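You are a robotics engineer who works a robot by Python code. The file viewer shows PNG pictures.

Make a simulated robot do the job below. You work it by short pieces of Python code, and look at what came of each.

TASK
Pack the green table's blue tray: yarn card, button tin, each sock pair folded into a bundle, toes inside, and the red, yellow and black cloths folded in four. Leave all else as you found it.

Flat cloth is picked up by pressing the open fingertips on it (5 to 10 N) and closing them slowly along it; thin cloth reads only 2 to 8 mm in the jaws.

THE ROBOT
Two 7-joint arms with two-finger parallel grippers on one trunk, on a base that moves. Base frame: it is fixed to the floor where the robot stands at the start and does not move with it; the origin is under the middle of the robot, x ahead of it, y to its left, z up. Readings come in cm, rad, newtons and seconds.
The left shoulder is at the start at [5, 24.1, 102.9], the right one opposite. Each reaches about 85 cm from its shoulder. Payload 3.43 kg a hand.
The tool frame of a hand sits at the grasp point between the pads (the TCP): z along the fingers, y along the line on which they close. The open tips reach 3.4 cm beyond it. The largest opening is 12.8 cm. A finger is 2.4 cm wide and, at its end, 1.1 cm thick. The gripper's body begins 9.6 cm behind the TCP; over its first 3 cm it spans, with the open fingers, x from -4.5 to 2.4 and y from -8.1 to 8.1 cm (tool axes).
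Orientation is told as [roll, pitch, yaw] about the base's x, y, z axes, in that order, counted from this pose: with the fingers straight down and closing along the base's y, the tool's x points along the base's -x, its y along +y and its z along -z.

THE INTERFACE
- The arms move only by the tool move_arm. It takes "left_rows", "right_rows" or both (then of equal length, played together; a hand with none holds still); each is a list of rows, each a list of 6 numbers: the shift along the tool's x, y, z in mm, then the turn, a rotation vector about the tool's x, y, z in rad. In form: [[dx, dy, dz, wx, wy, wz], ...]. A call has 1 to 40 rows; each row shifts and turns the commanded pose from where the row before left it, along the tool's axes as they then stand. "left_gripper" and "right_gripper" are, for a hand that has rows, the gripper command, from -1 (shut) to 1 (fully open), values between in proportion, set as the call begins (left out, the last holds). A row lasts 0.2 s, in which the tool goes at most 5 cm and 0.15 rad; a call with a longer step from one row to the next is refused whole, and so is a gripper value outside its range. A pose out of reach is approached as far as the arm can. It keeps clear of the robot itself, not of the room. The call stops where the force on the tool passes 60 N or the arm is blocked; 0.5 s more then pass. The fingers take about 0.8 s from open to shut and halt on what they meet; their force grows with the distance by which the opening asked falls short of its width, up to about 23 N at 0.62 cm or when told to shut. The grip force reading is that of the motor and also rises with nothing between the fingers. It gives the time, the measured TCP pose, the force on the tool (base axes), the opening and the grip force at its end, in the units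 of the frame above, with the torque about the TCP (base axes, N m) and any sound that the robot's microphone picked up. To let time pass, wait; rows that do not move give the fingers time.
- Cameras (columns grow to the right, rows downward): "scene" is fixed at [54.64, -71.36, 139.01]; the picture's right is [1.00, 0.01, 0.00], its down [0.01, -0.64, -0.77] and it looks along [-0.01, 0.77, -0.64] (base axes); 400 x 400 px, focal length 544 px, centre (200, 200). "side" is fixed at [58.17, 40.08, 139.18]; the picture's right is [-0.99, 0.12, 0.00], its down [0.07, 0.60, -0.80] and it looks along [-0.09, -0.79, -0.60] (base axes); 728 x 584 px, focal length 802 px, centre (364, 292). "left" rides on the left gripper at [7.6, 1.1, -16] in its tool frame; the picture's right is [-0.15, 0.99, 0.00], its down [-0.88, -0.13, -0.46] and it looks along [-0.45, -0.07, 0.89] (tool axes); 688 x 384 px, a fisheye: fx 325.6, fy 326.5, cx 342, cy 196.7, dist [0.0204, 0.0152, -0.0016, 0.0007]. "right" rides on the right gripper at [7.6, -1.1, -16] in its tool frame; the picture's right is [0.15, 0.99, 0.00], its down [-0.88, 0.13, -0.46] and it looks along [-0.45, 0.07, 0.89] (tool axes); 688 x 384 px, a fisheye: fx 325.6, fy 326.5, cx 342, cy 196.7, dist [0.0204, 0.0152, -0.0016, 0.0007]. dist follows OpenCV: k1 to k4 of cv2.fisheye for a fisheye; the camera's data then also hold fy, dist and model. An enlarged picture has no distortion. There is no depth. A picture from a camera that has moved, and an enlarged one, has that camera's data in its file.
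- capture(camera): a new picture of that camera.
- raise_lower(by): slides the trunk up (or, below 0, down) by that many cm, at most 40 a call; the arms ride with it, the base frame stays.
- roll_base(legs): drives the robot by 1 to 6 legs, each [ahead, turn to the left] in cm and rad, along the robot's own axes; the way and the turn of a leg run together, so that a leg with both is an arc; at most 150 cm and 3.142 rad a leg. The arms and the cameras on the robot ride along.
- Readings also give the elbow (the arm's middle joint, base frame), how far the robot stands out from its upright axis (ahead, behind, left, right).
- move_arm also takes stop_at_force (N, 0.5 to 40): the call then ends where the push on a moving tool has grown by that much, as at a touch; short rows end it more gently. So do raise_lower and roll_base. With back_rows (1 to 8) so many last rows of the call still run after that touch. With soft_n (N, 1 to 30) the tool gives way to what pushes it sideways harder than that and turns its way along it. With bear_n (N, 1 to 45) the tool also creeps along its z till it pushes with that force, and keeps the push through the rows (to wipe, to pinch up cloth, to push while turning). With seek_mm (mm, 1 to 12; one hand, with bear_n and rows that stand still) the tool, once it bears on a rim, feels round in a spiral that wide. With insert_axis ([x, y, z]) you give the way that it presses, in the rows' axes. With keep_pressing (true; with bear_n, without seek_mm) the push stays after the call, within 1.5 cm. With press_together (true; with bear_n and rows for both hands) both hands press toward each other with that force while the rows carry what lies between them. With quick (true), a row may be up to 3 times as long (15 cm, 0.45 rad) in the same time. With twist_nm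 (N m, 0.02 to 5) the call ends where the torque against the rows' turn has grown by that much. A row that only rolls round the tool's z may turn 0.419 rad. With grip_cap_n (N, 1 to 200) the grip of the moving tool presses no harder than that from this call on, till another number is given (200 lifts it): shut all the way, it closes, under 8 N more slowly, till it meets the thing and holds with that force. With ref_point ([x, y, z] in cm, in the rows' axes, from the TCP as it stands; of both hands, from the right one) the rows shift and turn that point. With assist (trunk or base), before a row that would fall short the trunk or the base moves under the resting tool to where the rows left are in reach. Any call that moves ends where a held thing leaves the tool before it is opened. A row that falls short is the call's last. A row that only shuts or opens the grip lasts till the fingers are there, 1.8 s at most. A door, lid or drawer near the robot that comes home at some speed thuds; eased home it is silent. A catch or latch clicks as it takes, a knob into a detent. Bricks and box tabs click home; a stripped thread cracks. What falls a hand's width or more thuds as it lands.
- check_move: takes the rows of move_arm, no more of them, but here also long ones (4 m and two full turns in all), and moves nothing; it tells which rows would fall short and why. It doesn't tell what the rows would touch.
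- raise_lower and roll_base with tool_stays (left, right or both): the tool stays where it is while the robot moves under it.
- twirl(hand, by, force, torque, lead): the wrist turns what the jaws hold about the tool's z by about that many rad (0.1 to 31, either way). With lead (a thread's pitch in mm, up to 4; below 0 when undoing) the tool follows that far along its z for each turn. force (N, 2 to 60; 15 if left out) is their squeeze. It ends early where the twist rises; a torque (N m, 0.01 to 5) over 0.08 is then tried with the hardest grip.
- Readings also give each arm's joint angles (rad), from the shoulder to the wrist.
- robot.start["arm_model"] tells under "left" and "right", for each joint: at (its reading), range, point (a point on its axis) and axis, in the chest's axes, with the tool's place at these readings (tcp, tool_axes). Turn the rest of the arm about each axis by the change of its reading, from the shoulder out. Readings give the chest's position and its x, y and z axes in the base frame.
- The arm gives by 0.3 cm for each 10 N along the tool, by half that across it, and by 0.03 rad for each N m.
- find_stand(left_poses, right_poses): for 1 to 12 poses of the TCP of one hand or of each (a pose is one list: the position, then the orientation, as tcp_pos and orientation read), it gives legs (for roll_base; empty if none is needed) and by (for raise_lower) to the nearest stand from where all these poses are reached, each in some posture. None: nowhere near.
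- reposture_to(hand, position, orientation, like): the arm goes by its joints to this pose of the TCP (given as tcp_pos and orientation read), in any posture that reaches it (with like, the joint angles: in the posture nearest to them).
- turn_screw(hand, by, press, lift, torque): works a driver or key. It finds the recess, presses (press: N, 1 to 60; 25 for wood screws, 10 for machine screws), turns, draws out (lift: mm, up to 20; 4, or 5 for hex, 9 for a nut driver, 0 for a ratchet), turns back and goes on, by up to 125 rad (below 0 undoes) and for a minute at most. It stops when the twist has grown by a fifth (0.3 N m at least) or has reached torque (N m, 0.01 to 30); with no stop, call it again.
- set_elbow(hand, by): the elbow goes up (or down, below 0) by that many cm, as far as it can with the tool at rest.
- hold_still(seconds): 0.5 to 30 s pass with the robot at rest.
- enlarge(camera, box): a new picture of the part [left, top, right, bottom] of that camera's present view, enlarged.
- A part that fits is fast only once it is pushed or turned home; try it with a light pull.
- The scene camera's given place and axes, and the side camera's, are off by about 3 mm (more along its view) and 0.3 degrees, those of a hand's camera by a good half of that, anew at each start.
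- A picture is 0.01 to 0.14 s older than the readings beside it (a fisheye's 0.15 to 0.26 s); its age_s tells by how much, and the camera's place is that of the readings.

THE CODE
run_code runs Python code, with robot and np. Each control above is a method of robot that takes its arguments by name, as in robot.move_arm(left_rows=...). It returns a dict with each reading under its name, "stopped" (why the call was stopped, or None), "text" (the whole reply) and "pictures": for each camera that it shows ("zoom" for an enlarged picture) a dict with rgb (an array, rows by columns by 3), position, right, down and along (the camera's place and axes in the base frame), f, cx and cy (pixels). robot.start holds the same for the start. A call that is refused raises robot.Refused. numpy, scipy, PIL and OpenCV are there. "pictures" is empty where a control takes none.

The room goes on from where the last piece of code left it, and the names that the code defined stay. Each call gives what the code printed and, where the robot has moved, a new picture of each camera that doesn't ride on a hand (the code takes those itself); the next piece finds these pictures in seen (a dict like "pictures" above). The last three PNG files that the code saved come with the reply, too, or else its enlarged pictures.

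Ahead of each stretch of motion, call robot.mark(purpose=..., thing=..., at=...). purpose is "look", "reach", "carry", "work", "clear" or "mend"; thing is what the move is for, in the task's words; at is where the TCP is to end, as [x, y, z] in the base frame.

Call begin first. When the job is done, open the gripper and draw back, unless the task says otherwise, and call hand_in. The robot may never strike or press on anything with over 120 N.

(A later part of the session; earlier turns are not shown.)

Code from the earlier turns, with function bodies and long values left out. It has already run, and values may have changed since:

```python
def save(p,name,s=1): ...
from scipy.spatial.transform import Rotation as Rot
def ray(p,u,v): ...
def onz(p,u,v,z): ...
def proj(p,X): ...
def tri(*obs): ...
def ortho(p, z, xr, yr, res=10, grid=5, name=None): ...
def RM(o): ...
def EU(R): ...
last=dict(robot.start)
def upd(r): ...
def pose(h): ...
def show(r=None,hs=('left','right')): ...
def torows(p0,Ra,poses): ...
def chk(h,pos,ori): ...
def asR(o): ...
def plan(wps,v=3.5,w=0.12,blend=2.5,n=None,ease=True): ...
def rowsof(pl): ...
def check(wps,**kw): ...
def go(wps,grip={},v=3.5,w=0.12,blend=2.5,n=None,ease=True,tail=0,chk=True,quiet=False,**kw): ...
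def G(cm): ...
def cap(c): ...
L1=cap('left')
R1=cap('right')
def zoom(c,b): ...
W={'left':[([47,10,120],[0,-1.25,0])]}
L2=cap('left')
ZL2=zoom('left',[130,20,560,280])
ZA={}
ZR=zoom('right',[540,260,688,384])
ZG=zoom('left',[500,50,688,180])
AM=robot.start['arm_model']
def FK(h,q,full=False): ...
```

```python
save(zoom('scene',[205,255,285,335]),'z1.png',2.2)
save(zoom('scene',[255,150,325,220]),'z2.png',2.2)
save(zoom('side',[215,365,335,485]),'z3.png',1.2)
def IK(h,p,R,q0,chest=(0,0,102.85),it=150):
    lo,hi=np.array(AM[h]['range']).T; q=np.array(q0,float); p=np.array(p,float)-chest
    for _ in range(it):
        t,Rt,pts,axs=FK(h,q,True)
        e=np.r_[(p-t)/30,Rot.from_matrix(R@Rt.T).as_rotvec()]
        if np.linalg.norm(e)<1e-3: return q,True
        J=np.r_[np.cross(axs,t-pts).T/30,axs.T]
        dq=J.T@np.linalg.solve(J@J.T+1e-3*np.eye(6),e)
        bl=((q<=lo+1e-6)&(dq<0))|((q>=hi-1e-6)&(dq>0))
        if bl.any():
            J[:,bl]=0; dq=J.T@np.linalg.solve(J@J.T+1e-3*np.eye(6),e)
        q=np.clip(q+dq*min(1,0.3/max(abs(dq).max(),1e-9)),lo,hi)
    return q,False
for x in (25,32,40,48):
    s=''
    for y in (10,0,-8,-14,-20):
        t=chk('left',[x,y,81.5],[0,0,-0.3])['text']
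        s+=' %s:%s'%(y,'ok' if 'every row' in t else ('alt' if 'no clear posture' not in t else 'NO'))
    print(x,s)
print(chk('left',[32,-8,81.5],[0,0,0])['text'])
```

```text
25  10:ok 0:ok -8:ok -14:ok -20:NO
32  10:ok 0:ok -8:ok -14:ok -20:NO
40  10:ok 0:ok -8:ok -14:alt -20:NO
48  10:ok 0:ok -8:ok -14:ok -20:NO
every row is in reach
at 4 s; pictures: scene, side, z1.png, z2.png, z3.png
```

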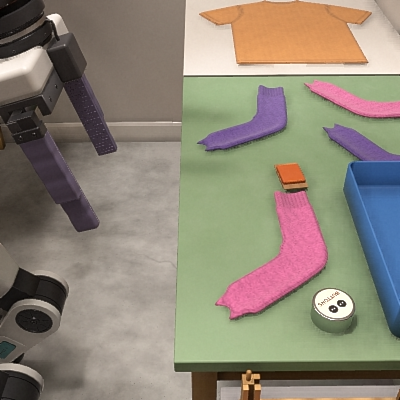

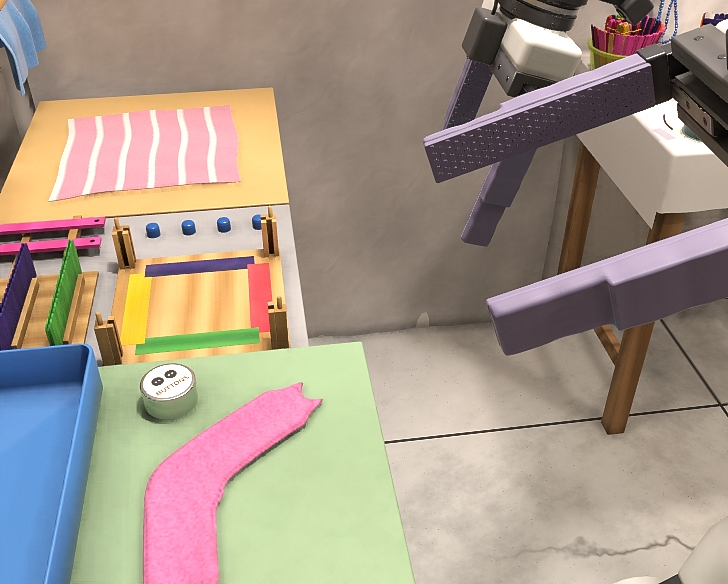

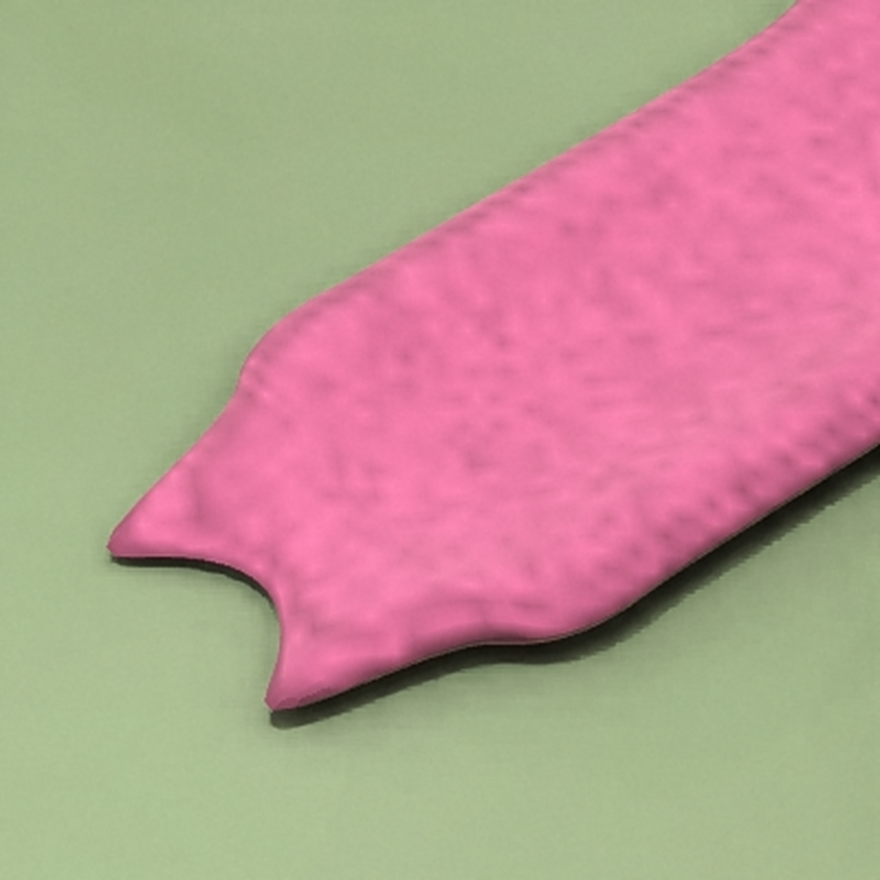

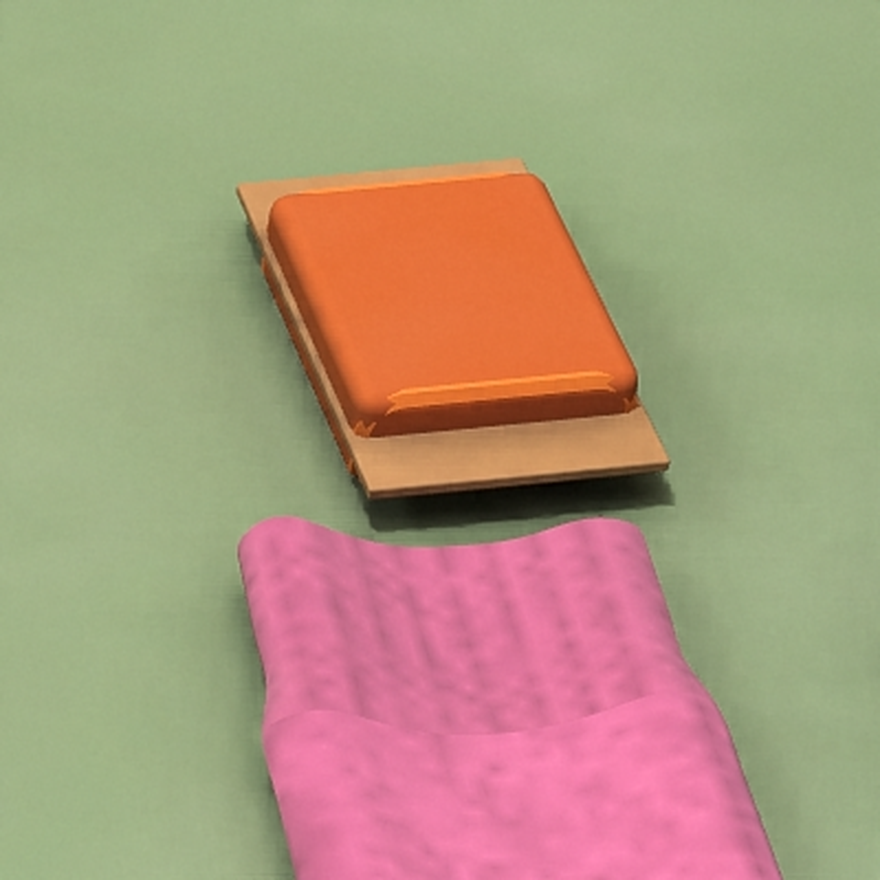

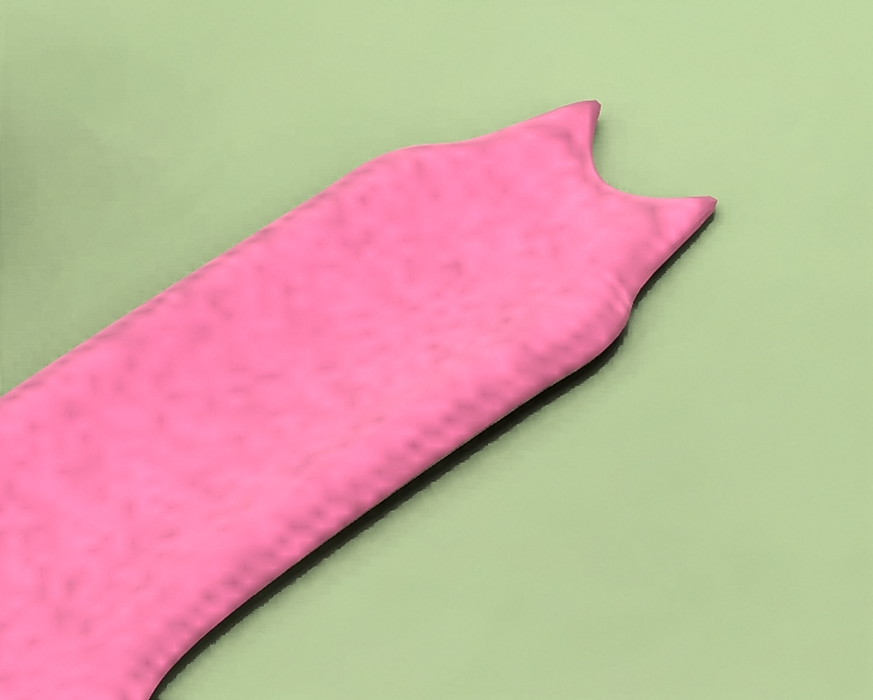

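```python
print('toe',tri((L1,237/1.5,122/1.5),(R1,525/1.5,212/1.5)),tri((L1,226/1.5,140/1.5),(R1,492/1.5,227/1.5)))
print('corner',tri((L1,156/1.5,105/1.5),(R1,430/1.5,147/1.5)))
print('tin',tri((L1,280/1.5,222/1.5),(R1,483/1.5,338/1.5)))
th=2*np.arctan(9/29.5); Rr=29.5/2/np.sin(th); print(th,Rr*th)
robot.mark(purpose='reach',thing='yarn card',at=[70.5,-14,104])
r=upd(robot.roll_base(legs=[[float(Rr*th),float(th)],[float(Rr*th),float(-th)]])); show(r); print(r['text'][-600:])
L3=cap('left');R3=cap('right')
save(L3,'l.png',1.5);save(R3,'r.png',1.5)
```

```text
toe (array([ 55.66, -20.85,  77.73]), [0.1, 0.1]) (array([ 57.82, -23.8 ,  77.77]), [0.24, 0.24])
corner (array([ 50.7 , -30.68,  76.12]), [0.27, 0.27])
tin (array([ 71.67, -23.04,  80.33]), [0.26, 0.26])
0.5922302917499295 15.648862917420011
t 8.0 stopped None base [29.67, 9.63, 0.011] chest [29.69, 9.27, 102.84] out [51.0, 28.0, 46.0, 52.0]
  left [76.56, 19.68, 120.06] [-0.007, -1.251, 0.017] F [2.0, 0.3, -1.3] open 12.78 gf 0.0 q [2.393, 0.588, -1.487, 2.075, -1.958, 1.606, -1.674] elb [52.6, 49.1, 122.7]
  right [70.85, -13.4, 104.03] [0.0, -0.302, 0.002] F [-2.1, -0.6, 0.2] open 12.78 gf 0.1 q [-0.283, 2.386, 0.805, 1.953, -0.946, 1.37, -2.278] elb [42.9, -35.0, 125.1]
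58, 1.606, -1.674]
left_elbow: [52.6, 49.1, 122.7]
right_tcp_pos: [70.85, -13.4, 104.03]
right_orientation: [0.0, -0.302, 0.002]
right_ft_force: [-2.1, -0.6, 0.2]
right_wrist_torque: [0.18, -0.43, 0.05]
right_opening: 12.78
right_gripper_force: 0.1
right_joint angles: [-0.283, 2.386, 0.805, 1.953, -0.946, 1.37, -2.278]
right_elbow: [42.9, -35.0, 125.1]
trunk travel left (down, up): [-20.0, 20.1]
robot x, y, heading: [29.67, 9.63, 0.011]
stands out: [51.0, 28.0, 46.0, 52.0]
chest position: [29.69, 9.27, 102.84]
chest axes: [[1.0, 0.0075, 0.0003], [-0.0075, 1.0, -0.0002], [-0.0003, 0.0002, 1.0]]
at 8 s; pictures: scene, side, l.png, r.png
```

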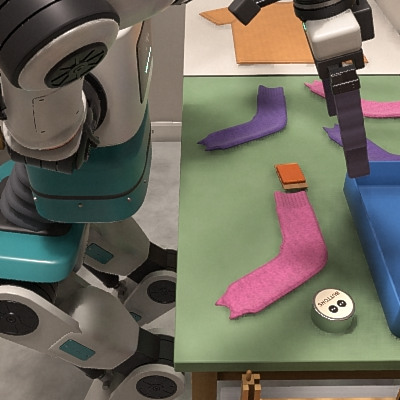

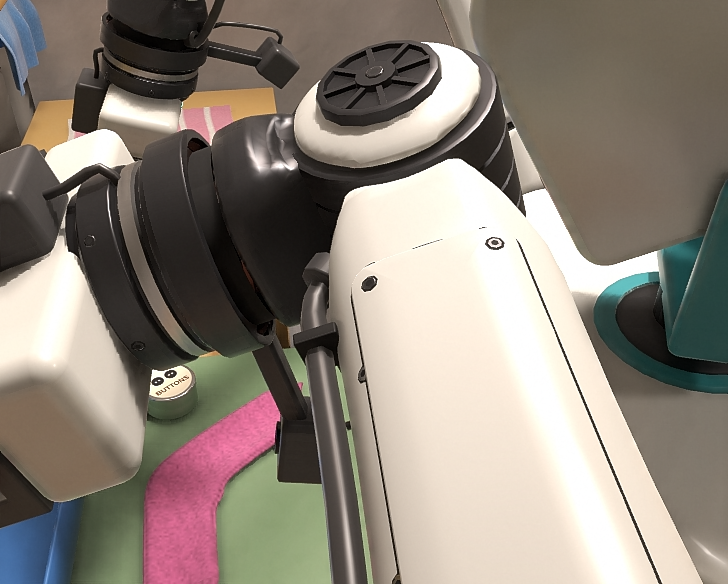

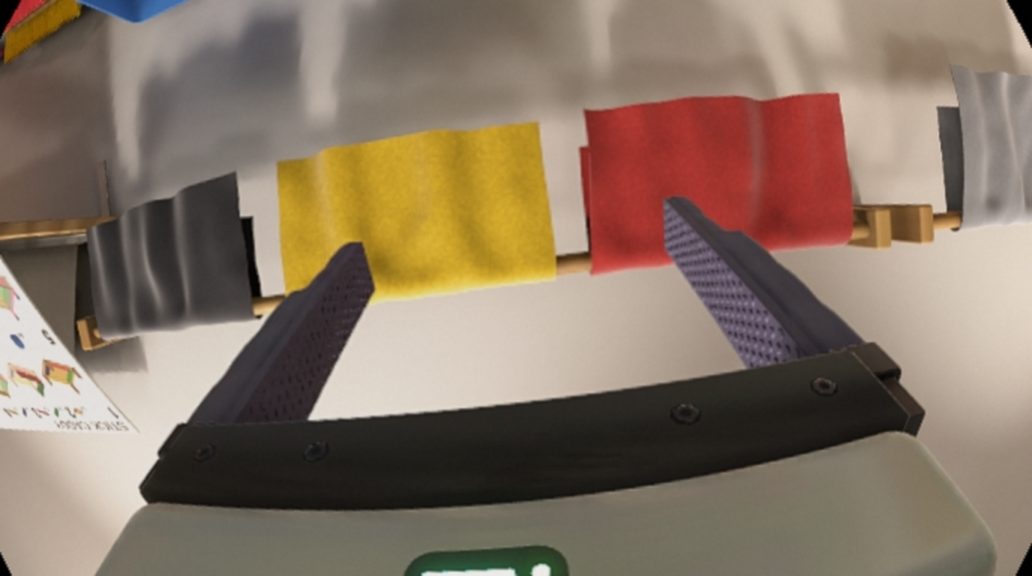

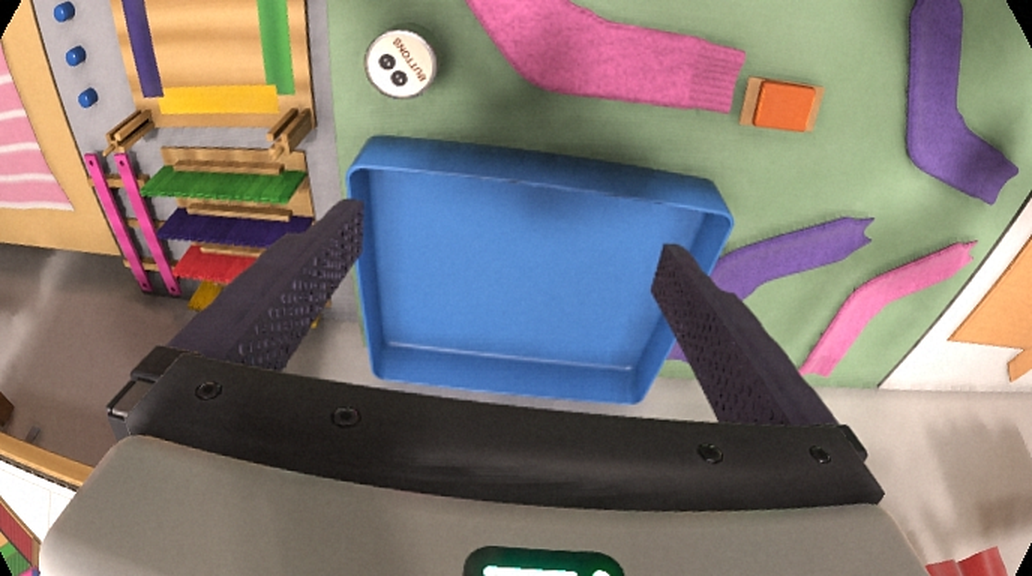

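```python
for n,a,b in [('black L',(ZA['black'],746/1.3,284/1.3),(L3,236/1.5,172/1.5)),('black R',(ZA['black'],157/1.3,403/1.3),(L3,87/1.5,229/1.5)),
 ('yel R',(ZA['yellow'],82/1.3,304/1.3),(L3,277/1.5,162/1.5)),('yel L',(ZA['yellow'],745/1.3,232/1.3),(L3,540/1.5,122/1.5)),
 ('red R',(ZA['red'],54/1.3,370/1.3),(L3,584/1.5,110/1.5)),('red L',(ZA['red'],547/1.3,293/1.3),(L3,838/1.5,93/1.5)),
 ('red back R',(ZA['red'],38/1.3,432/1.3),(L3,580/1.5,148/1.5)),('blk back L',(ZA['black'],779/1.3,402/1.3),(L3,252/1.5,217/1.5)),
 ('yel top L',(ZA['yellow'],772/1.3,608/1.3),(L3,555/1.5,279/1.5))]:
    print(n,tri(a,b))
ZC=zoom('right',[480,35,565,105]); save(ZC,'z1.png',1.2)
ZS=zoom('scene',[255,150,325,220])
ZT=zoom('right',[210,0,520,290])
print('tin',tri((L1,280/1.5,222/1.5),(R1,483/1.5,338/1.5),(R3,400/1.5,65/1.5)))
print('purple toe',tri((L1,645/1.5,184/1.5),(R3,874/1.5,218/1.5)))
print('rim near left',tri((R3,732/1.5,218/1.5),(ZL2,405/1.5,82/1.5)))
print('rim far left',tri((R3,642/1.5,401/1.5),(ZL2,458/1.5,258/1.5)))
print('rim far right',tri((R3,377/1.5,378/1.5),(ZL2,203/1.5,304/1.5)))
print('rim near right',tri((R3,351/1.5,170/1.5),(ZL2,4/1.5,163/1.5)))
ortho(ZT,77.4,(65,115),(-35,15),res=16,name='o1.png')
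```

```text
black L (array([ 98.04,  -4.77, 109.38]), [0.03, 0.03])
black R (array([ 98.76, -27.32, 110.37]), [0.05, 0.05])
yel R (array([ 97.87,  -0.24, 109.49]), [0.03, 0.03])
yel L (array([ 98.85,  22.5 , 110.18]), [0.11, 0.11])
red R (array([ 97.4 ,  26.01, 109.89]), [0.1, 0.1])
red L (array([ 94.49,  47.51, 110.13]), [0.0, 0.0])
red back R (array([101.61,  25.78, 112.35]), [0.09, 0.09])
blk back L (array([ 99.65,  -4.65, 113.55]), [0.0, 0.0])
yel top L (array([ 99.51,  22.08, 123.11]), [0.01, 0.01])
tin (array([ 71.65, -23.07,  80.35]), [0.26, 0.26, 0.06])
purple toe (array([77.93, 26.61, 78.1 ]), [0.07, 0.07])
rim near left (array([78.99,  6.26, 83.41]), [0.11, 0.11])
rim far left (array([106.19,   6.94,  83.9 ]), [0.05, 0.05])
rim far right (array([109.61, -25.99,  82.7 ]), [0.13, 0.13])
rim near right (array([ 80.55, -26.53,  82.62]), [0.22, 0.22])
at 8 s; pictures: z1.png, o1.png
```

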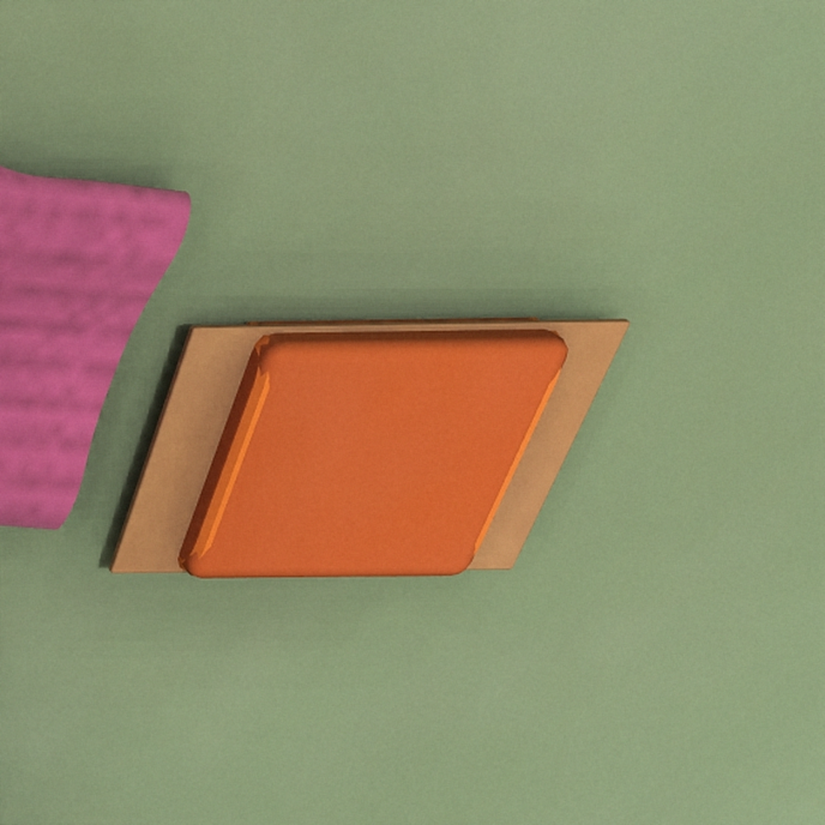

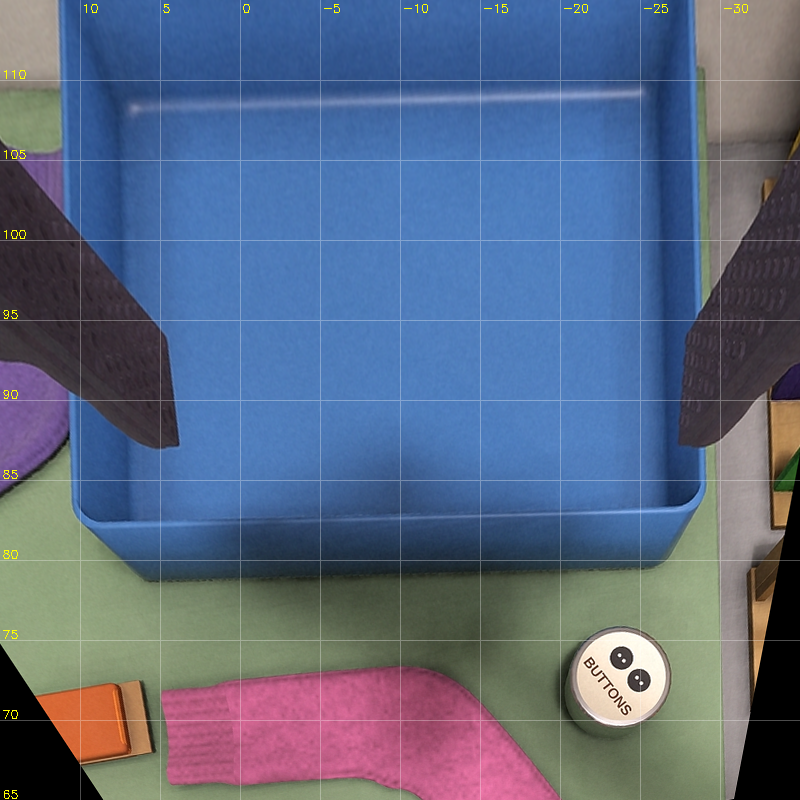

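```python
cs=[((369,495),(190,326)),((668,465),(111,571)),((237,187),(629,321)),((524,158),(513,569))]
for a,b in cs:
    print(tri((ZS,a[0]/2.2,a[1]/2.2),(ZC,b[0]/1.2,b[1]/1.2)), onz(ZC,b[0]/1.2,b[1]/1.2,78.3))
C=np.array([onz(ZC,b[0]/1.2,b[1]/1.2,78.3) for a,b in cs]); cc=C.mean(0); ax=(C[2]+C[3]-C[0]-C[1])/2; print(cc,ax,np.arctan2(ax[1],ax[0]))
yaw=np.arctan2(ax[1],ax[0]); dr=np.array([np.cos(yaw),np.sin(yaw),0]); tilt=0.55
tc=cc-1.6*dr; tc[2]=81.1
oc=[0,-tilt,yaw]
W={'right':[(tc+[0,-1.5,8],oc),(tc,oc)],'left':[([76,29,108],[0,-0.25,0.4]),([77,29,103],[0,-0.1,0.58])]}
print(check(W))
def sim(h,pl,q=None):
    q=np.array(last[h+'_joint angles'] if q is None else q); out=[]
    ca=np.array(last['chest axes']).T; cp=np.array(last['chest position'])
    for p,R in pl:
        q,ok=IK(h,ca.T@(p-cp),ca.T@R,q,chest=np.zeros(3)); t,Rt,pts,_=FK(h,q,True); out.append((q,ok,ca@pts[3]+cp))
    return out
for q,ok,e in sim('right',plan(W)['right'])[::3]: print(q,ok,e)
W2={'right':[(tc+[0,-1.5,8],oc),(tc,oc),(tc+[2,-2,10],oc),([88,-10,91],[0,-tilt,0.2]),([99,-11,85],[0,-tilt,0]),([100,-11,81.4],[0,-tilt,0])]}
print(check(W2,v=4.5,w=0.14))
```

```text
(array([68.28,  4.89, 78.65]), [0.57, 0.57]) [67.78  5.01 78.3 ]
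(array([72.74,  5.94, 78.32]), [0.55, 0.55]) [72.17  5.82 78.3 ]
(array([67.06, 12.34, 78.67]), [0.61, 0.61]) [66.52 12.53 78.3 ]
(array([71.57, 13.53, 78.27]), [0.62, 0.62]) [70.91 13.35 78.3 ]
[69.35  9.18 78.3 ] [-1.26  7.53  0.  ] 1.7369705910349225
19 rows: right hand would fall short: row 11, 12, 13, 14, 15, 16 (row 11: joint 1, 7 at its end (1 is at the shoulder); short by 1.2 cm and 0.087 rad; another posture of the arm reaches the last pose; with assist the robot looks for a place from which the rows are in reach)
[-0.29  2.38  0.81  1.97 -0.95  1.35 -2.3 ] True [ 43.04 -35.15 124.86]
[-0.38  2.32  0.88  2.05 -0.98  1.22 -2.52] True [ 44.52 -36.37 123.02]
[-0.53  2.29  0.94  2.1  -0.99  1.09 -2.81] True [ 46.93 -36.93 121.01]
[-1.11  2.22  1.5   2.09 -1.19  1.22 -3.  ] True [ 53.39 -38.07 111.85]
[-1.15  2.36  1.46  2.2  -1.32  1.07 -3.  ] False [ 56.51 -35.05 112.18]
[-1.15  2.51  1.27  2.27 -1.56  0.81 -3.  ] False [ 59.05 -31.52 112.91]
[-1.1   2.57  0.93  2.26 -1.76  0.48 -3.  ] False [ 59.53 -30.16 113.86]
34 rows: right hand would fall short: row 10, 11, 12, 13, 14, 17 (row 10: joint 1, 7 at its end (1 is at the shoulder); short by 1.7 cm and 0.14 rad; another posture of the arm reaches the last pose; with assist the robot looks for a place from which the rows are in reach)
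at 8 s; pictures: scene, side
```

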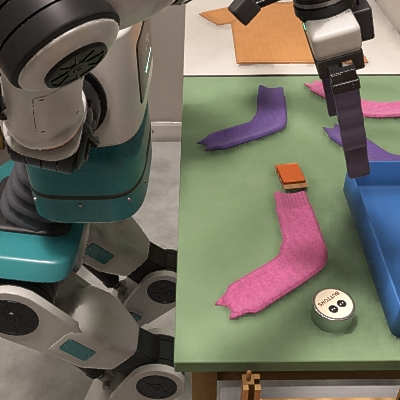

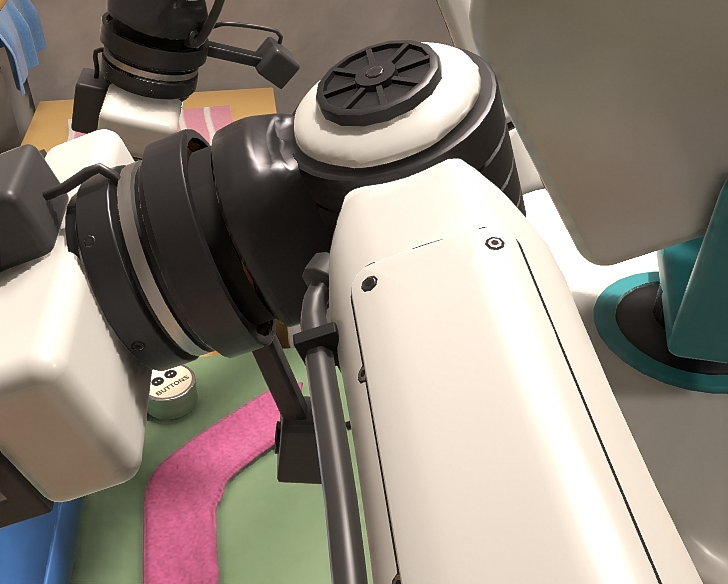

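```python
oc=[0,tilt,yaw-np.pi]; print(RM(oc)[:,2])
of=[0,tilt,-np.pi]
W2={'right':[(tc+[0,-1.5,8],oc),(tc,oc),(tc+[2,-2,10],oc),([86,-10,91],[0,tilt,-2.8]),([99,-12,85],of),([100,-12,81.4],of)]}
print(check(W2,v=4.5,w=0.14))
for q,ok,e in sim('right',plan(W2)['right'])[::3]: print(q,ok,e)
W={'right':[(tc+[0,-2,7],oc)],'left':[([76,29,106],[0,-0.1,0.58])]}
print(check(W))
```

```text
[-0.09  0.52 -0.85]
32 rows: right hand would fall short: row 30, 31, 32 (row 30: joint 1, 2 at its end (1 is at the shoulder); short by 2.3 cm and 0.052 rad; another posture of the arm reaches the last pose; with assist the robot looks for a place from which the rows are in reach)
[-0.29  2.4   0.8   1.95 -0.93  1.36 -2.24] True [ 43.25 -34.59 125.28]
[-0.38  2.51  0.79  1.9  -0.79  1.3  -1.98] True [ 45.97 -31.96 126.24]
[-0.51  2.57  0.81  1.87 -0.68  1.21 -1.69] True [ 49.28 -30.37 125.55]
[-0.67  2.57  0.88  1.86 -0.64  1.11 -1.37] True [ 52.7  -30.28 123.04]
[-0.81  2.57  0.92  1.89 -0.62  0.93 -1.07] True [ 55.31 -30.2  120.46]
[-1.05  2.57  0.99  1.93 -0.81  0.75 -0.82] True [ 58.88 -30.11 115.27]
[-1.05  2.52  1.09  1.87 -0.8   0.89 -0.82] True [ 58.25 -31.16 115.13]
[-0.94  2.45  1.03  1.86 -0.81  0.89 -0.64] True [ 55.65 -33.2  116.8 ]
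[-0.81  2.41  0.88  1.9  -0.92  0.76 -0.32] True [ 53.41 -34.24 118.45]
[-0.7   2.45  0.7   1.9  -1.03  0.66  0.05] True [ 52.07 -33.35 120.89]
[-0.63  2.57  0.55  1.85 -1.12  0.59  0.45] True [ 51.97 -30.68 123.36]
[-0.97  2.57  0.82  1.56 -1.43  0.79  0.76] True [ 57.86 -30.29 116.87]
[-1.15  2.57  0.89  1.41 -1.58  0.75  0.89] False [ 60.02 -30.2  112.62]
16 rows: every row is in reach
at 8 s; pictures: scene, side
```

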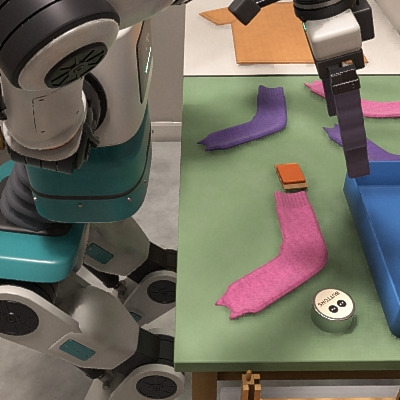

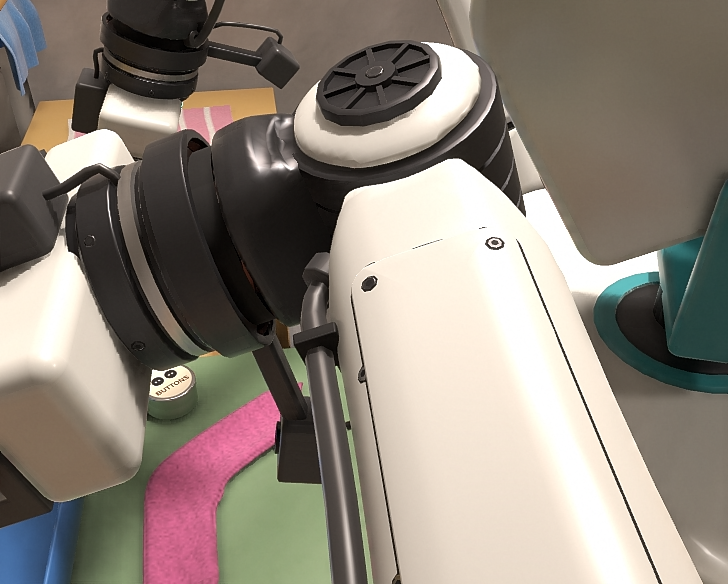

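```python
def tochest(p,R):
    ca=np.array(last['chest axes']).T; cp=np.array(last['chest position']); return ca.T@(np.asarray(p)-cp),ca.T@R
def fromchest(p):
    ca=np.array(last['chest axes']).T; cp=np.array(last['chest position']); return p@ca.T+cp
def sols(h,p,R,n=80,seed=0):
    rng=np.random.default_rng(seed); lo,hi=np.array(AM[h]['range']).T; out=[]
    pc,Rc=tochest(p,asR(R))
    for i in range(n):
        q,ok=IK(h,pc,Rc,rng.uniform(lo,hi),chest=np.zeros(3),it=80)
        if ok: out.append((q,fromchest(FK(h,q,True)[2][3])))
    return out
pre=tc+[0,-4,13]
so=sols('right',pre,oc,n=120)
q0=np.array(last['right_joint angles'])
for q,e in sorted(so,key=lambda s:s[0][0]):
    path=np.array([fromchest(FK('right',q0+(q-q0)*s)[0]) for s in np.linspace(0,1,21)])
    line=np.linspace(path[0],path[-1],21)
    if q[5]>0: print(q,e,'minz %.1f dev %.1f maxx %.1f'%(path[:,2].min(),np.linalg.norm(path-line,axis=1).max(),path[:,0].max()))
```

```text
[-1.15  2.38  1.42  1.89 -0.9   1.17 -0.68] [ 56.84 -34.65 112.25] minz 94.1 dev 1.6 maxx 71.4
[-0.8   2.48  0.97  1.89 -0.58  0.97 -0.93] [ 54.08 -32.3  119.88] minz 94.1 dev 1.0 maxx 71.0
[-0.78  2.49  0.95  1.89 -0.56  0.96 -0.95] [ 53.92 -32.08 120.27] minz 94.1 dev 0.9 maxx 71.0
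[-0.68  2.57  0.8   1.89 -0.4   0.91 -1.07] [ 52.83 -30.35 122.88] minz 94.1 dev 0.9 maxx 70.9
[-0.68  2.57  0.8   1.89 -0.4   0.91 -1.07] [ 52.82 -30.35 122.88] minz 94.1 dev 0.9 maxx 70.9
[-0.68  2.57  0.8   1.89 -0.4   0.91 -1.07] [ 52.82 -30.35 122.88] minz 94.1 dev 0.9 maxx 70.9
[-0.68  2.57  0.8   1.89 -0.4   0.91 -1.07] [ 52.82 -30.35 122.88] minz 94.1 dev 0.9 maxx 70.9
[ 1.09  0.36 -0.51  1.89 -1.56  2.   -0.4 ] [ 61.77 -24.62  90.8 ] minz 90.9 dev 23.1 maxx 72.2
[ 1.09  0.36 -0.51  1.89 -1.56  2.   -0.4 ] [ 61.77 -24.67  90.84] minz 91.0 dev 23.1 maxx 72.2
[ 1.1   0.38 -0.53  1.89 -1.54  1.98 -0.4 ] [ 61.74 -25.11  91.15] minz 91.1 dev 23.0 maxx 72.3
[ 1.13  0.43 -0.59  1.89 -1.5   1.92 -0.4 ] [ 61.65 -26.4   92.18] minz 91.5 dev 22.7 maxx 72.3
[ 1.15  0.45 -0.62  1.89 -1.48  1.89 -0.4 ] [ 61.58 -27.06  92.76] minz 91.8 dev 22.5 maxx 72.4
[ 1.21  0.51 -0.7   1.89 -1.43  1.81 -0.41] [ 61.35 -28.69  94.41] minz 92.4 dev 22.1 maxx 72.5
[ 1.27  0.57 -0.79  1.89 -1.38  1.73 -0.43] [ 61.05 -30.13  96.15] minz 92.9 dev 21.8 maxx 72.7
[ 1.3   0.59 -0.84  1.89 -1.35  1.7  -0.43] [ 60.9  -30.73  96.99] minz 93.2 dev 21.7 maxx 72.7
[ 1.33  0.62 -0.88  1.89 -1.33  1.66 -0.44] [ 60.73 -31.26  97.79] minz 93.5 dev 21.5 maxx 72.8
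[ 1.37  0.64 -0.93  1.89 -1.3   1.62 -0.45] [ 60.52 -31.85  98.79] minz 93.8 dev 21.4 maxx 72.9
[ 1.39  0.66 -0.97  1.89 -1.28  1.6  -0.46] [ 60.38 -32.2   99.45] minz 93.9 dev 21.3 maxx 72.9
[ 1.41  0.66 -0.99  1.89 -1.27  1.58 -0.46] [ 60.3  -32.4   99.83] minz 94.1 dev 21.2 maxx 72.9
[ 1.44  0.68 -1.03  1.89 -1.25  1.56 -0.47] [ 60.13 -32.75 100.56] minz 94.1 dev 21.1 maxx 73.0
[ 1.44  0.68 -1.03  1.89 -1.25  1.55 -0.47] [ 60.1  -32.8  100.68] minz 94.1 dev 21.1 maxx 73.0
[ 1.45  0.69 -1.05  1.89 -1.24  1.54 -0.48] [ 60.04 -32.92 100.95] minz 94.1 dev 21.1 maxx 73.0
[ 1.49  0.7  -1.1   1.89 -1.22  1.51 -0.49] [ 59.83 -33.28 101.84] minz 94.1 dev 21.0 maxx 73.0
[ 1.65  0.75 -1.29  1.89 -1.12  1.39 -0.54] [ 58.95 -34.29 105.24] minz 94.1 dev 20.6 maxx 73.2
[ 1.69  0.75 -1.34  1.89 -1.1   1.36 -0.55] [ 58.72 -34.45 106.06] minz 94.1 dev 20.5 maxx 73.2
[ 1.9   0.77 -1.61  1.89 -0.97  1.23 -0.64] [ 57.42 -34.79 110.41] minz 94.1 dev 19.7 maxx 73.2
[ 1.93  0.77 -1.64  1.89 -0.95  1.21 -0.65] [ 57.23 -34.76 111.04] minz 94.1 dev 19.6 maxx 73.3
[ 2.35  0.65 -2.18  1.89 -0.57  0.97 -0.94] [ 53.99 -32.18 120.11] minz 94.1 dev 17.3 maxx 72.5
[ 2.49  0.56 -2.37  1.89 -0.36  0.9  -1.1 ] [ 52.58 -29.91 123.42] minz 94.1 dev 16.0 maxx 71.8
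[ 2.5   0.54 -2.39  1.89 -0.33  0.89 -1.13] [ 52.39 -29.56 123.84] minz 94.1 dev 15.8 maxx 71.7
[ 2.57  0.47 -2.5   1.89 -0.19  0.87 -1.25] [ 51.52 -27.74 125.67] minz 94.1 dev 14.9 maxx 71.1
[ 2.6   0.44 -2.54  1.89 -0.12  0.86 -1.31] [ 51.09 -26.73 126.51] minz 94.1 dev 14.6 maxx 70.9
[ 2.61  0.42 -2.56  1.89 -0.1   0.86 -1.33] [ 50.96 -26.43 126.74] minz 94.1 dev 14.5 maxx 70.9
at 8 s; pictures: none, as the robot has not moved
```

```python
qt=np.array([2.1,0.74,-1.86,1.89,-0.8,1.1,-0.75]); qt,ok=IK('right',*tochest(pre,RM(oc)),qt,chest=np.zeros(3)); print(qt,ok,pre)
for s in np.linspace(0,1,9):
    t,Rt,pts,_=FK('right',q0+(qt-q0)*s,True); print(fromchest(t),fromchest(pts[3]),fromchest(pts[5]),Rt[:,2])
pl=plan(W2)['right']
print([ (ok,np.round(q[0],2)) for q,ok,e in sim('right',pl[14:],qt)[::3]])
```

```text
[ 2.11  0.74 -1.87  1.89 -0.81  1.1  -0.75] True [69.61  3.6  94.1 ]
[ 70.88 -13.36 104.07] [ 42.92 -34.95 125.08] [ 63.83 -13.4  126.59] [ 0.3  -0.   -0.95]
[ 70.61 -21.77 105.49] [ 36.54 -39.68 121.38] [ 61.87 -24.58 127.23] [ 0.37  0.12 -0.92]
[ 70.04 -26.22 104.05] [ 33.1  -43.2  115.31] [ 60.06 -33.3  124.23] [ 0.43  0.3  -0.85]
[ 70.68 -25.81 101.34] [ 33.38 -45.28 108.69] [ 60.58 -37.72 119.04] [ 0.43  0.5  -0.75]
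[ 72.21 -20.94  99.27] [ 37.1  -45.78 103.49] [ 63.78 -37.09 114.27] [ 0.36  0.68 -0.64]
[ 73.14 -13.16  98.49] [ 43.02 -44.74 101.27] [ 68.08 -31.94 111.86] [ 0.22  0.79 -0.57]
[72.39 -4.86 98.1 ] [ 49.33 -42.3  102.72] [ 71.29 -23.95 111.93] [ 0.05  0.81 -0.59]
[70.55  1.42 96.68] [ 54.14 -38.71 107.58] [ 72.29 -15.39 113.15] [-0.07  0.71 -0.7 ]
[69.61  3.6  94.1 ] [ 56.01 -34.24 114.69] [ 71.66  -8.57 114.22] [-0.08  0.52 -0.85]
[(True, np.float64(2.01)), (True, np.float64(1.95)), (True, np.float64(2.07)), (True, np.float64(2.17)), (True, np.float64(2.27)), (True, np.float64(2.36)), (True, np.float64(2.29)), (True, np.float64(2.05))]
at 8 s; pictures: none, as the robot has not moved
```

```python
robot.mark(purpose='reach',thing='yarn card',at=[float(x) for x in tc])
r=upd(robot.reposture_to(hand='right',position=[float(x) for x in pre],orientation=[float(x) for x in oc],like=[float(x) for x in qt])); show(r)
R4=cap('right'); save(R4,'r.png',1.5)
uv=proj(R4,cc); ZC2=zoom('right',[uv[0]-70,max(0,uv[1]-70),uv[0]+70,uv[1]+70]); save(ZC2,'z1.png',1.2); print(proj(ZC2,C)*1.2)
```

```text
t 12.8 stopped None base [29.7, 9.64, 0.011] chest [29.74, 9.26, 102.84] out [51.0, 28.0, 46.0, 50.0]
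  left [76.65, 19.65, 120.0] [-0.005, -1.25, 0.016] F [1.0, 1.1, -2.1] open 12.78 gf 0.1 q [2.398, 0.588, -1.494, 2.075, -1.955, 1.602, -1.672] elb [52.6, 49.1, 122.7]
  right [69.67, 3.59, 94.08] [0.0, 0.548, -1.405] F [-0.8, 4.1, 3.3] open 12.78 gf 0.0 q [2.059, 0.752, -1.805, 1.888, -0.855, 1.134, -0.714] elb [56.4, -34.4, 113.7]
[[269.19 618.44]
 [508.66 645.92]
 [322.29 216.56]
 [557.36 247.47]]
at 13 s; pictures: scene, side, r.png, z1.png
```

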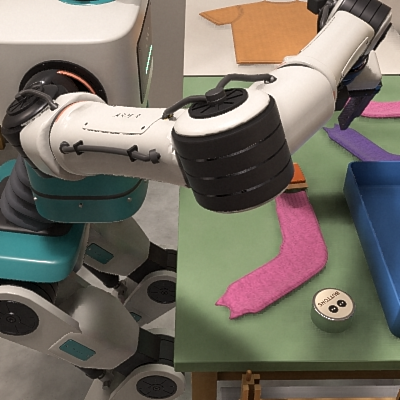

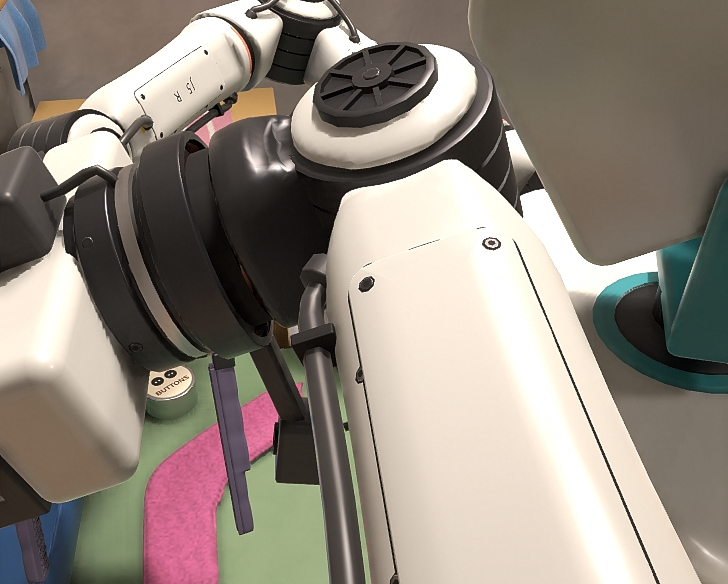

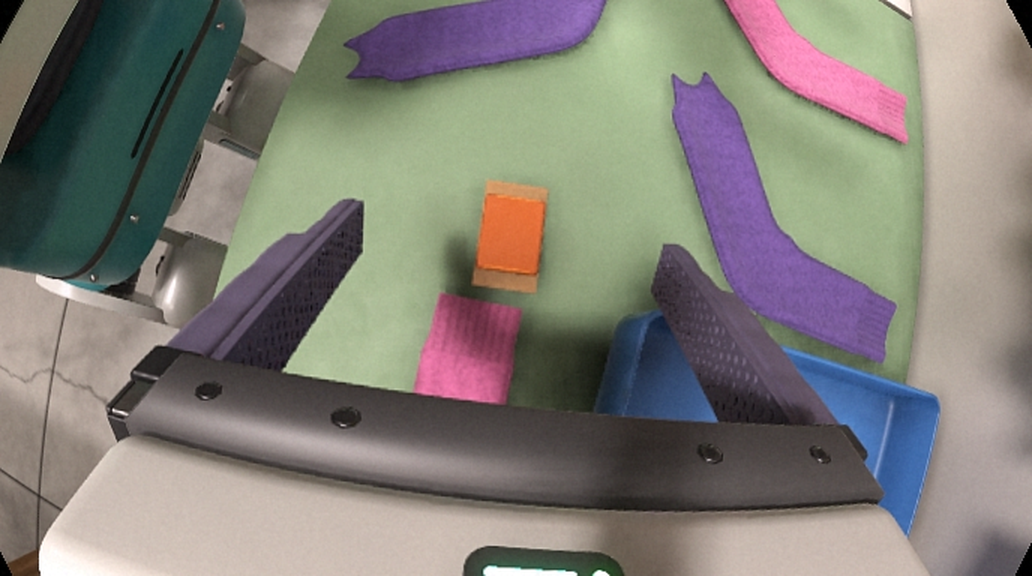

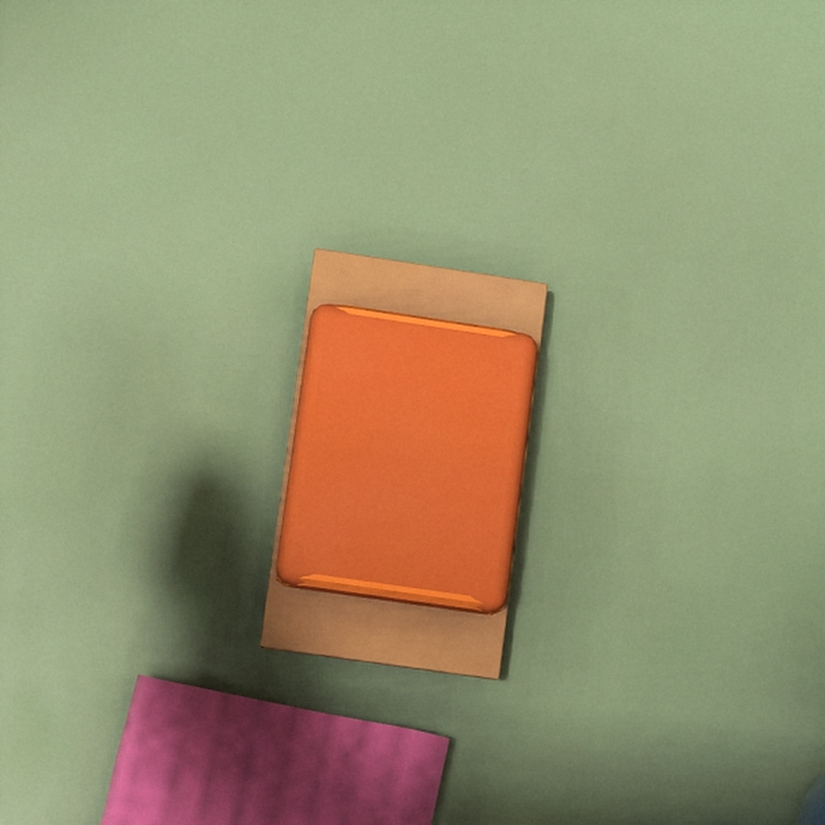

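```python
c2=[(261,646),(499,679),(316,249),(547,284)]
Cs=[]
for (a,b),c in zip(cs,c2):
    X,e=tri((ZC,b[0]/1.2,b[1]/1.2),(ZC2,c[0]/1.2,c[1]/1.2)); print(X,e); Cs.append(X)
Cs=np.array(Cs); cc=Cs.mean(0); print(cc)
ZB=zoom('right',[420,0,640,260]); ZPa=zoom('right',[220,0,420,90])
tc=cc-1.6*dr; tc[2]=cc[2]-0.9+3.48+0.45; print(tc)
```

```text
[67.7   4.48 79.19] [0.14, 0.14]
[71.92  5.14 79.45] [0.16, 0.16]
[66.49 11.74 79.24] [0.2, 0.2]
[70.68 12.31 79.57] [0.2, 0.2]
[69.19  8.42 79.36]
[69.46  6.84 82.39]
at 13 s; pictures: 101_zoom.png, 102_zoom.png
```

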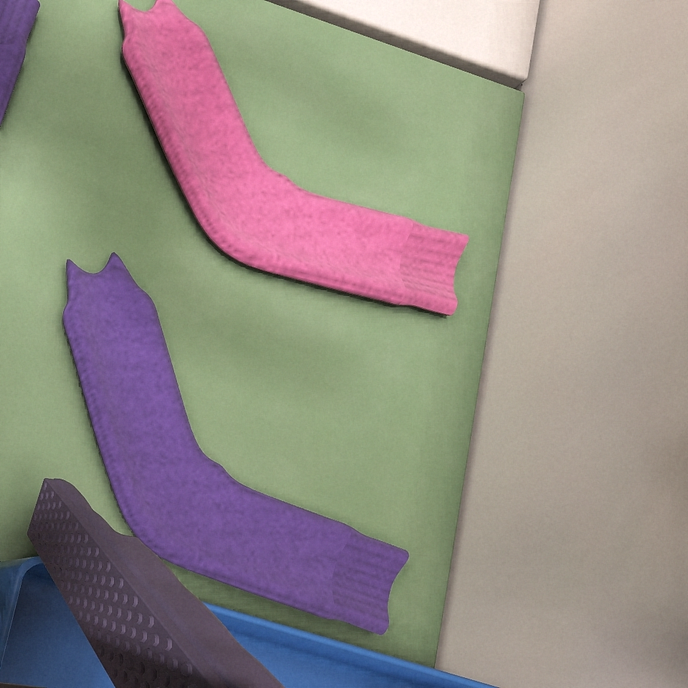

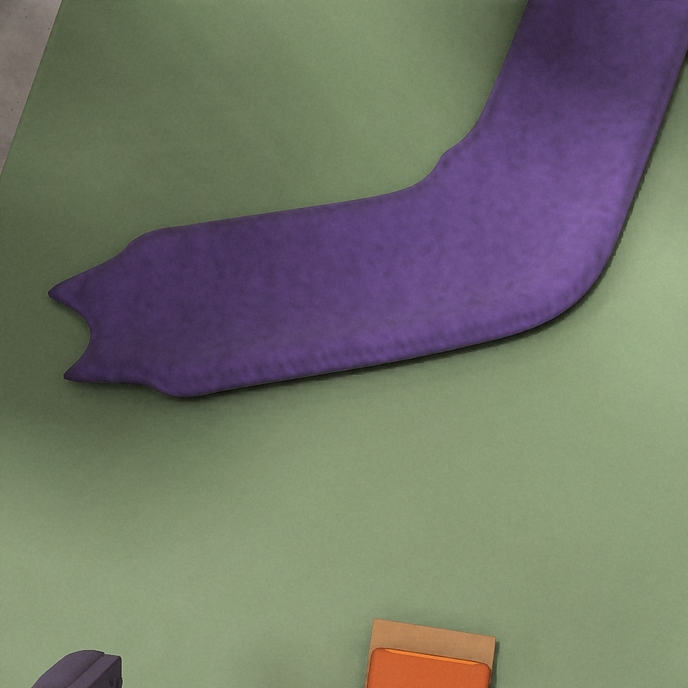

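```python
tc=np.array([69.3,8.8,0])-1.6*dr
def rel(h,ds,R=None):
    """rows from world-frame steps (cm) with fixed orientation"""
    R=pose(h)[1] if R is None else R
    return [[*[float(x) for x in R.T@np.array(d,float)*10],0.,0.,0.] for d in ds]
W={'right':[([tc[0],tc[1],83.3],oc)],'left':[([76,31,108],[0,-0.15,0.4])]}
r=go(W,grip={'right':G(7.5),'left':G(8)})
r=upd(robot.move_arm(right_rows=rel('right',[[0,0,-0.3]]*10+[[0,0,0.35]]),stop_at_force=5,back_rows=1)); show(r,['right']); print(r['text'][:400])
R5=cap('right'); save(R5,'r.png',1.5)
```

```text
t 15.7 stopped None base [29.7, 9.64, 0.011] chest [29.73, 9.26, 102.82] out [50.0, 28.0, 48.0, 48.0]
  right [69.48, 7.27, 83.35] [0.0, 0.546, -1.405] F [-1.9, 2.8, 0.8] open 7.48 gf 0.1 q [1.894, 0.641, -1.936, 1.934, -1.047, 0.867, -0.667] elb [59.9, -31.7, 110.4]
  left [75.97, 31.01, 108.05] [0.0, -0.147, 0.4] F [0.1, -0.5, 0.8] open 7.99 gf 0.1 q [2.346, 0.628, -1.773, 1.473, -1.114, 1.843, -1.913] elb [53.5, 50.2, 120.9]
t 18.5 stopped None base [29.7, 9.64, 0.011] chest [29.74, 9.26, 102.82] out [50.0, 28.0, 48.0, 48.0]
  right [69.48, 7.29, 81.87] [0.0, 0.546, -1.405] F [2.9, 0.6, 1.7] open 7.48 gf 0.0 q [1.864, 0.637, -1.948, 1.934, -1.079, 0.843, -0.665] elb [60.1, -31.6, 109.61]
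time_s: 18.5
left_tcp_pos: [75.99, 31.01, 108.05]
left_orientation: [0.0, -0.148, 0.4]
left_ft_force: [-1.0, -0.6, -0.4]
left_wrist_torque: [-0.02, -0.44, 0.14]
left_opening: 7.99
left_gripper_force: 0.0
left_joint angles: [2.346, 0.628, -1.772, 1.475, -1.114, 1.843, -1.911]
left_elbow: [53.5, 50.2, 120.9]
right_tcp_pos: [69.48, 7.29, 81.87]
right_orientation: [0.0, 0.546, -1.405]
right_ft_force:
at 18 s; pictures: scene, side, r.png
```

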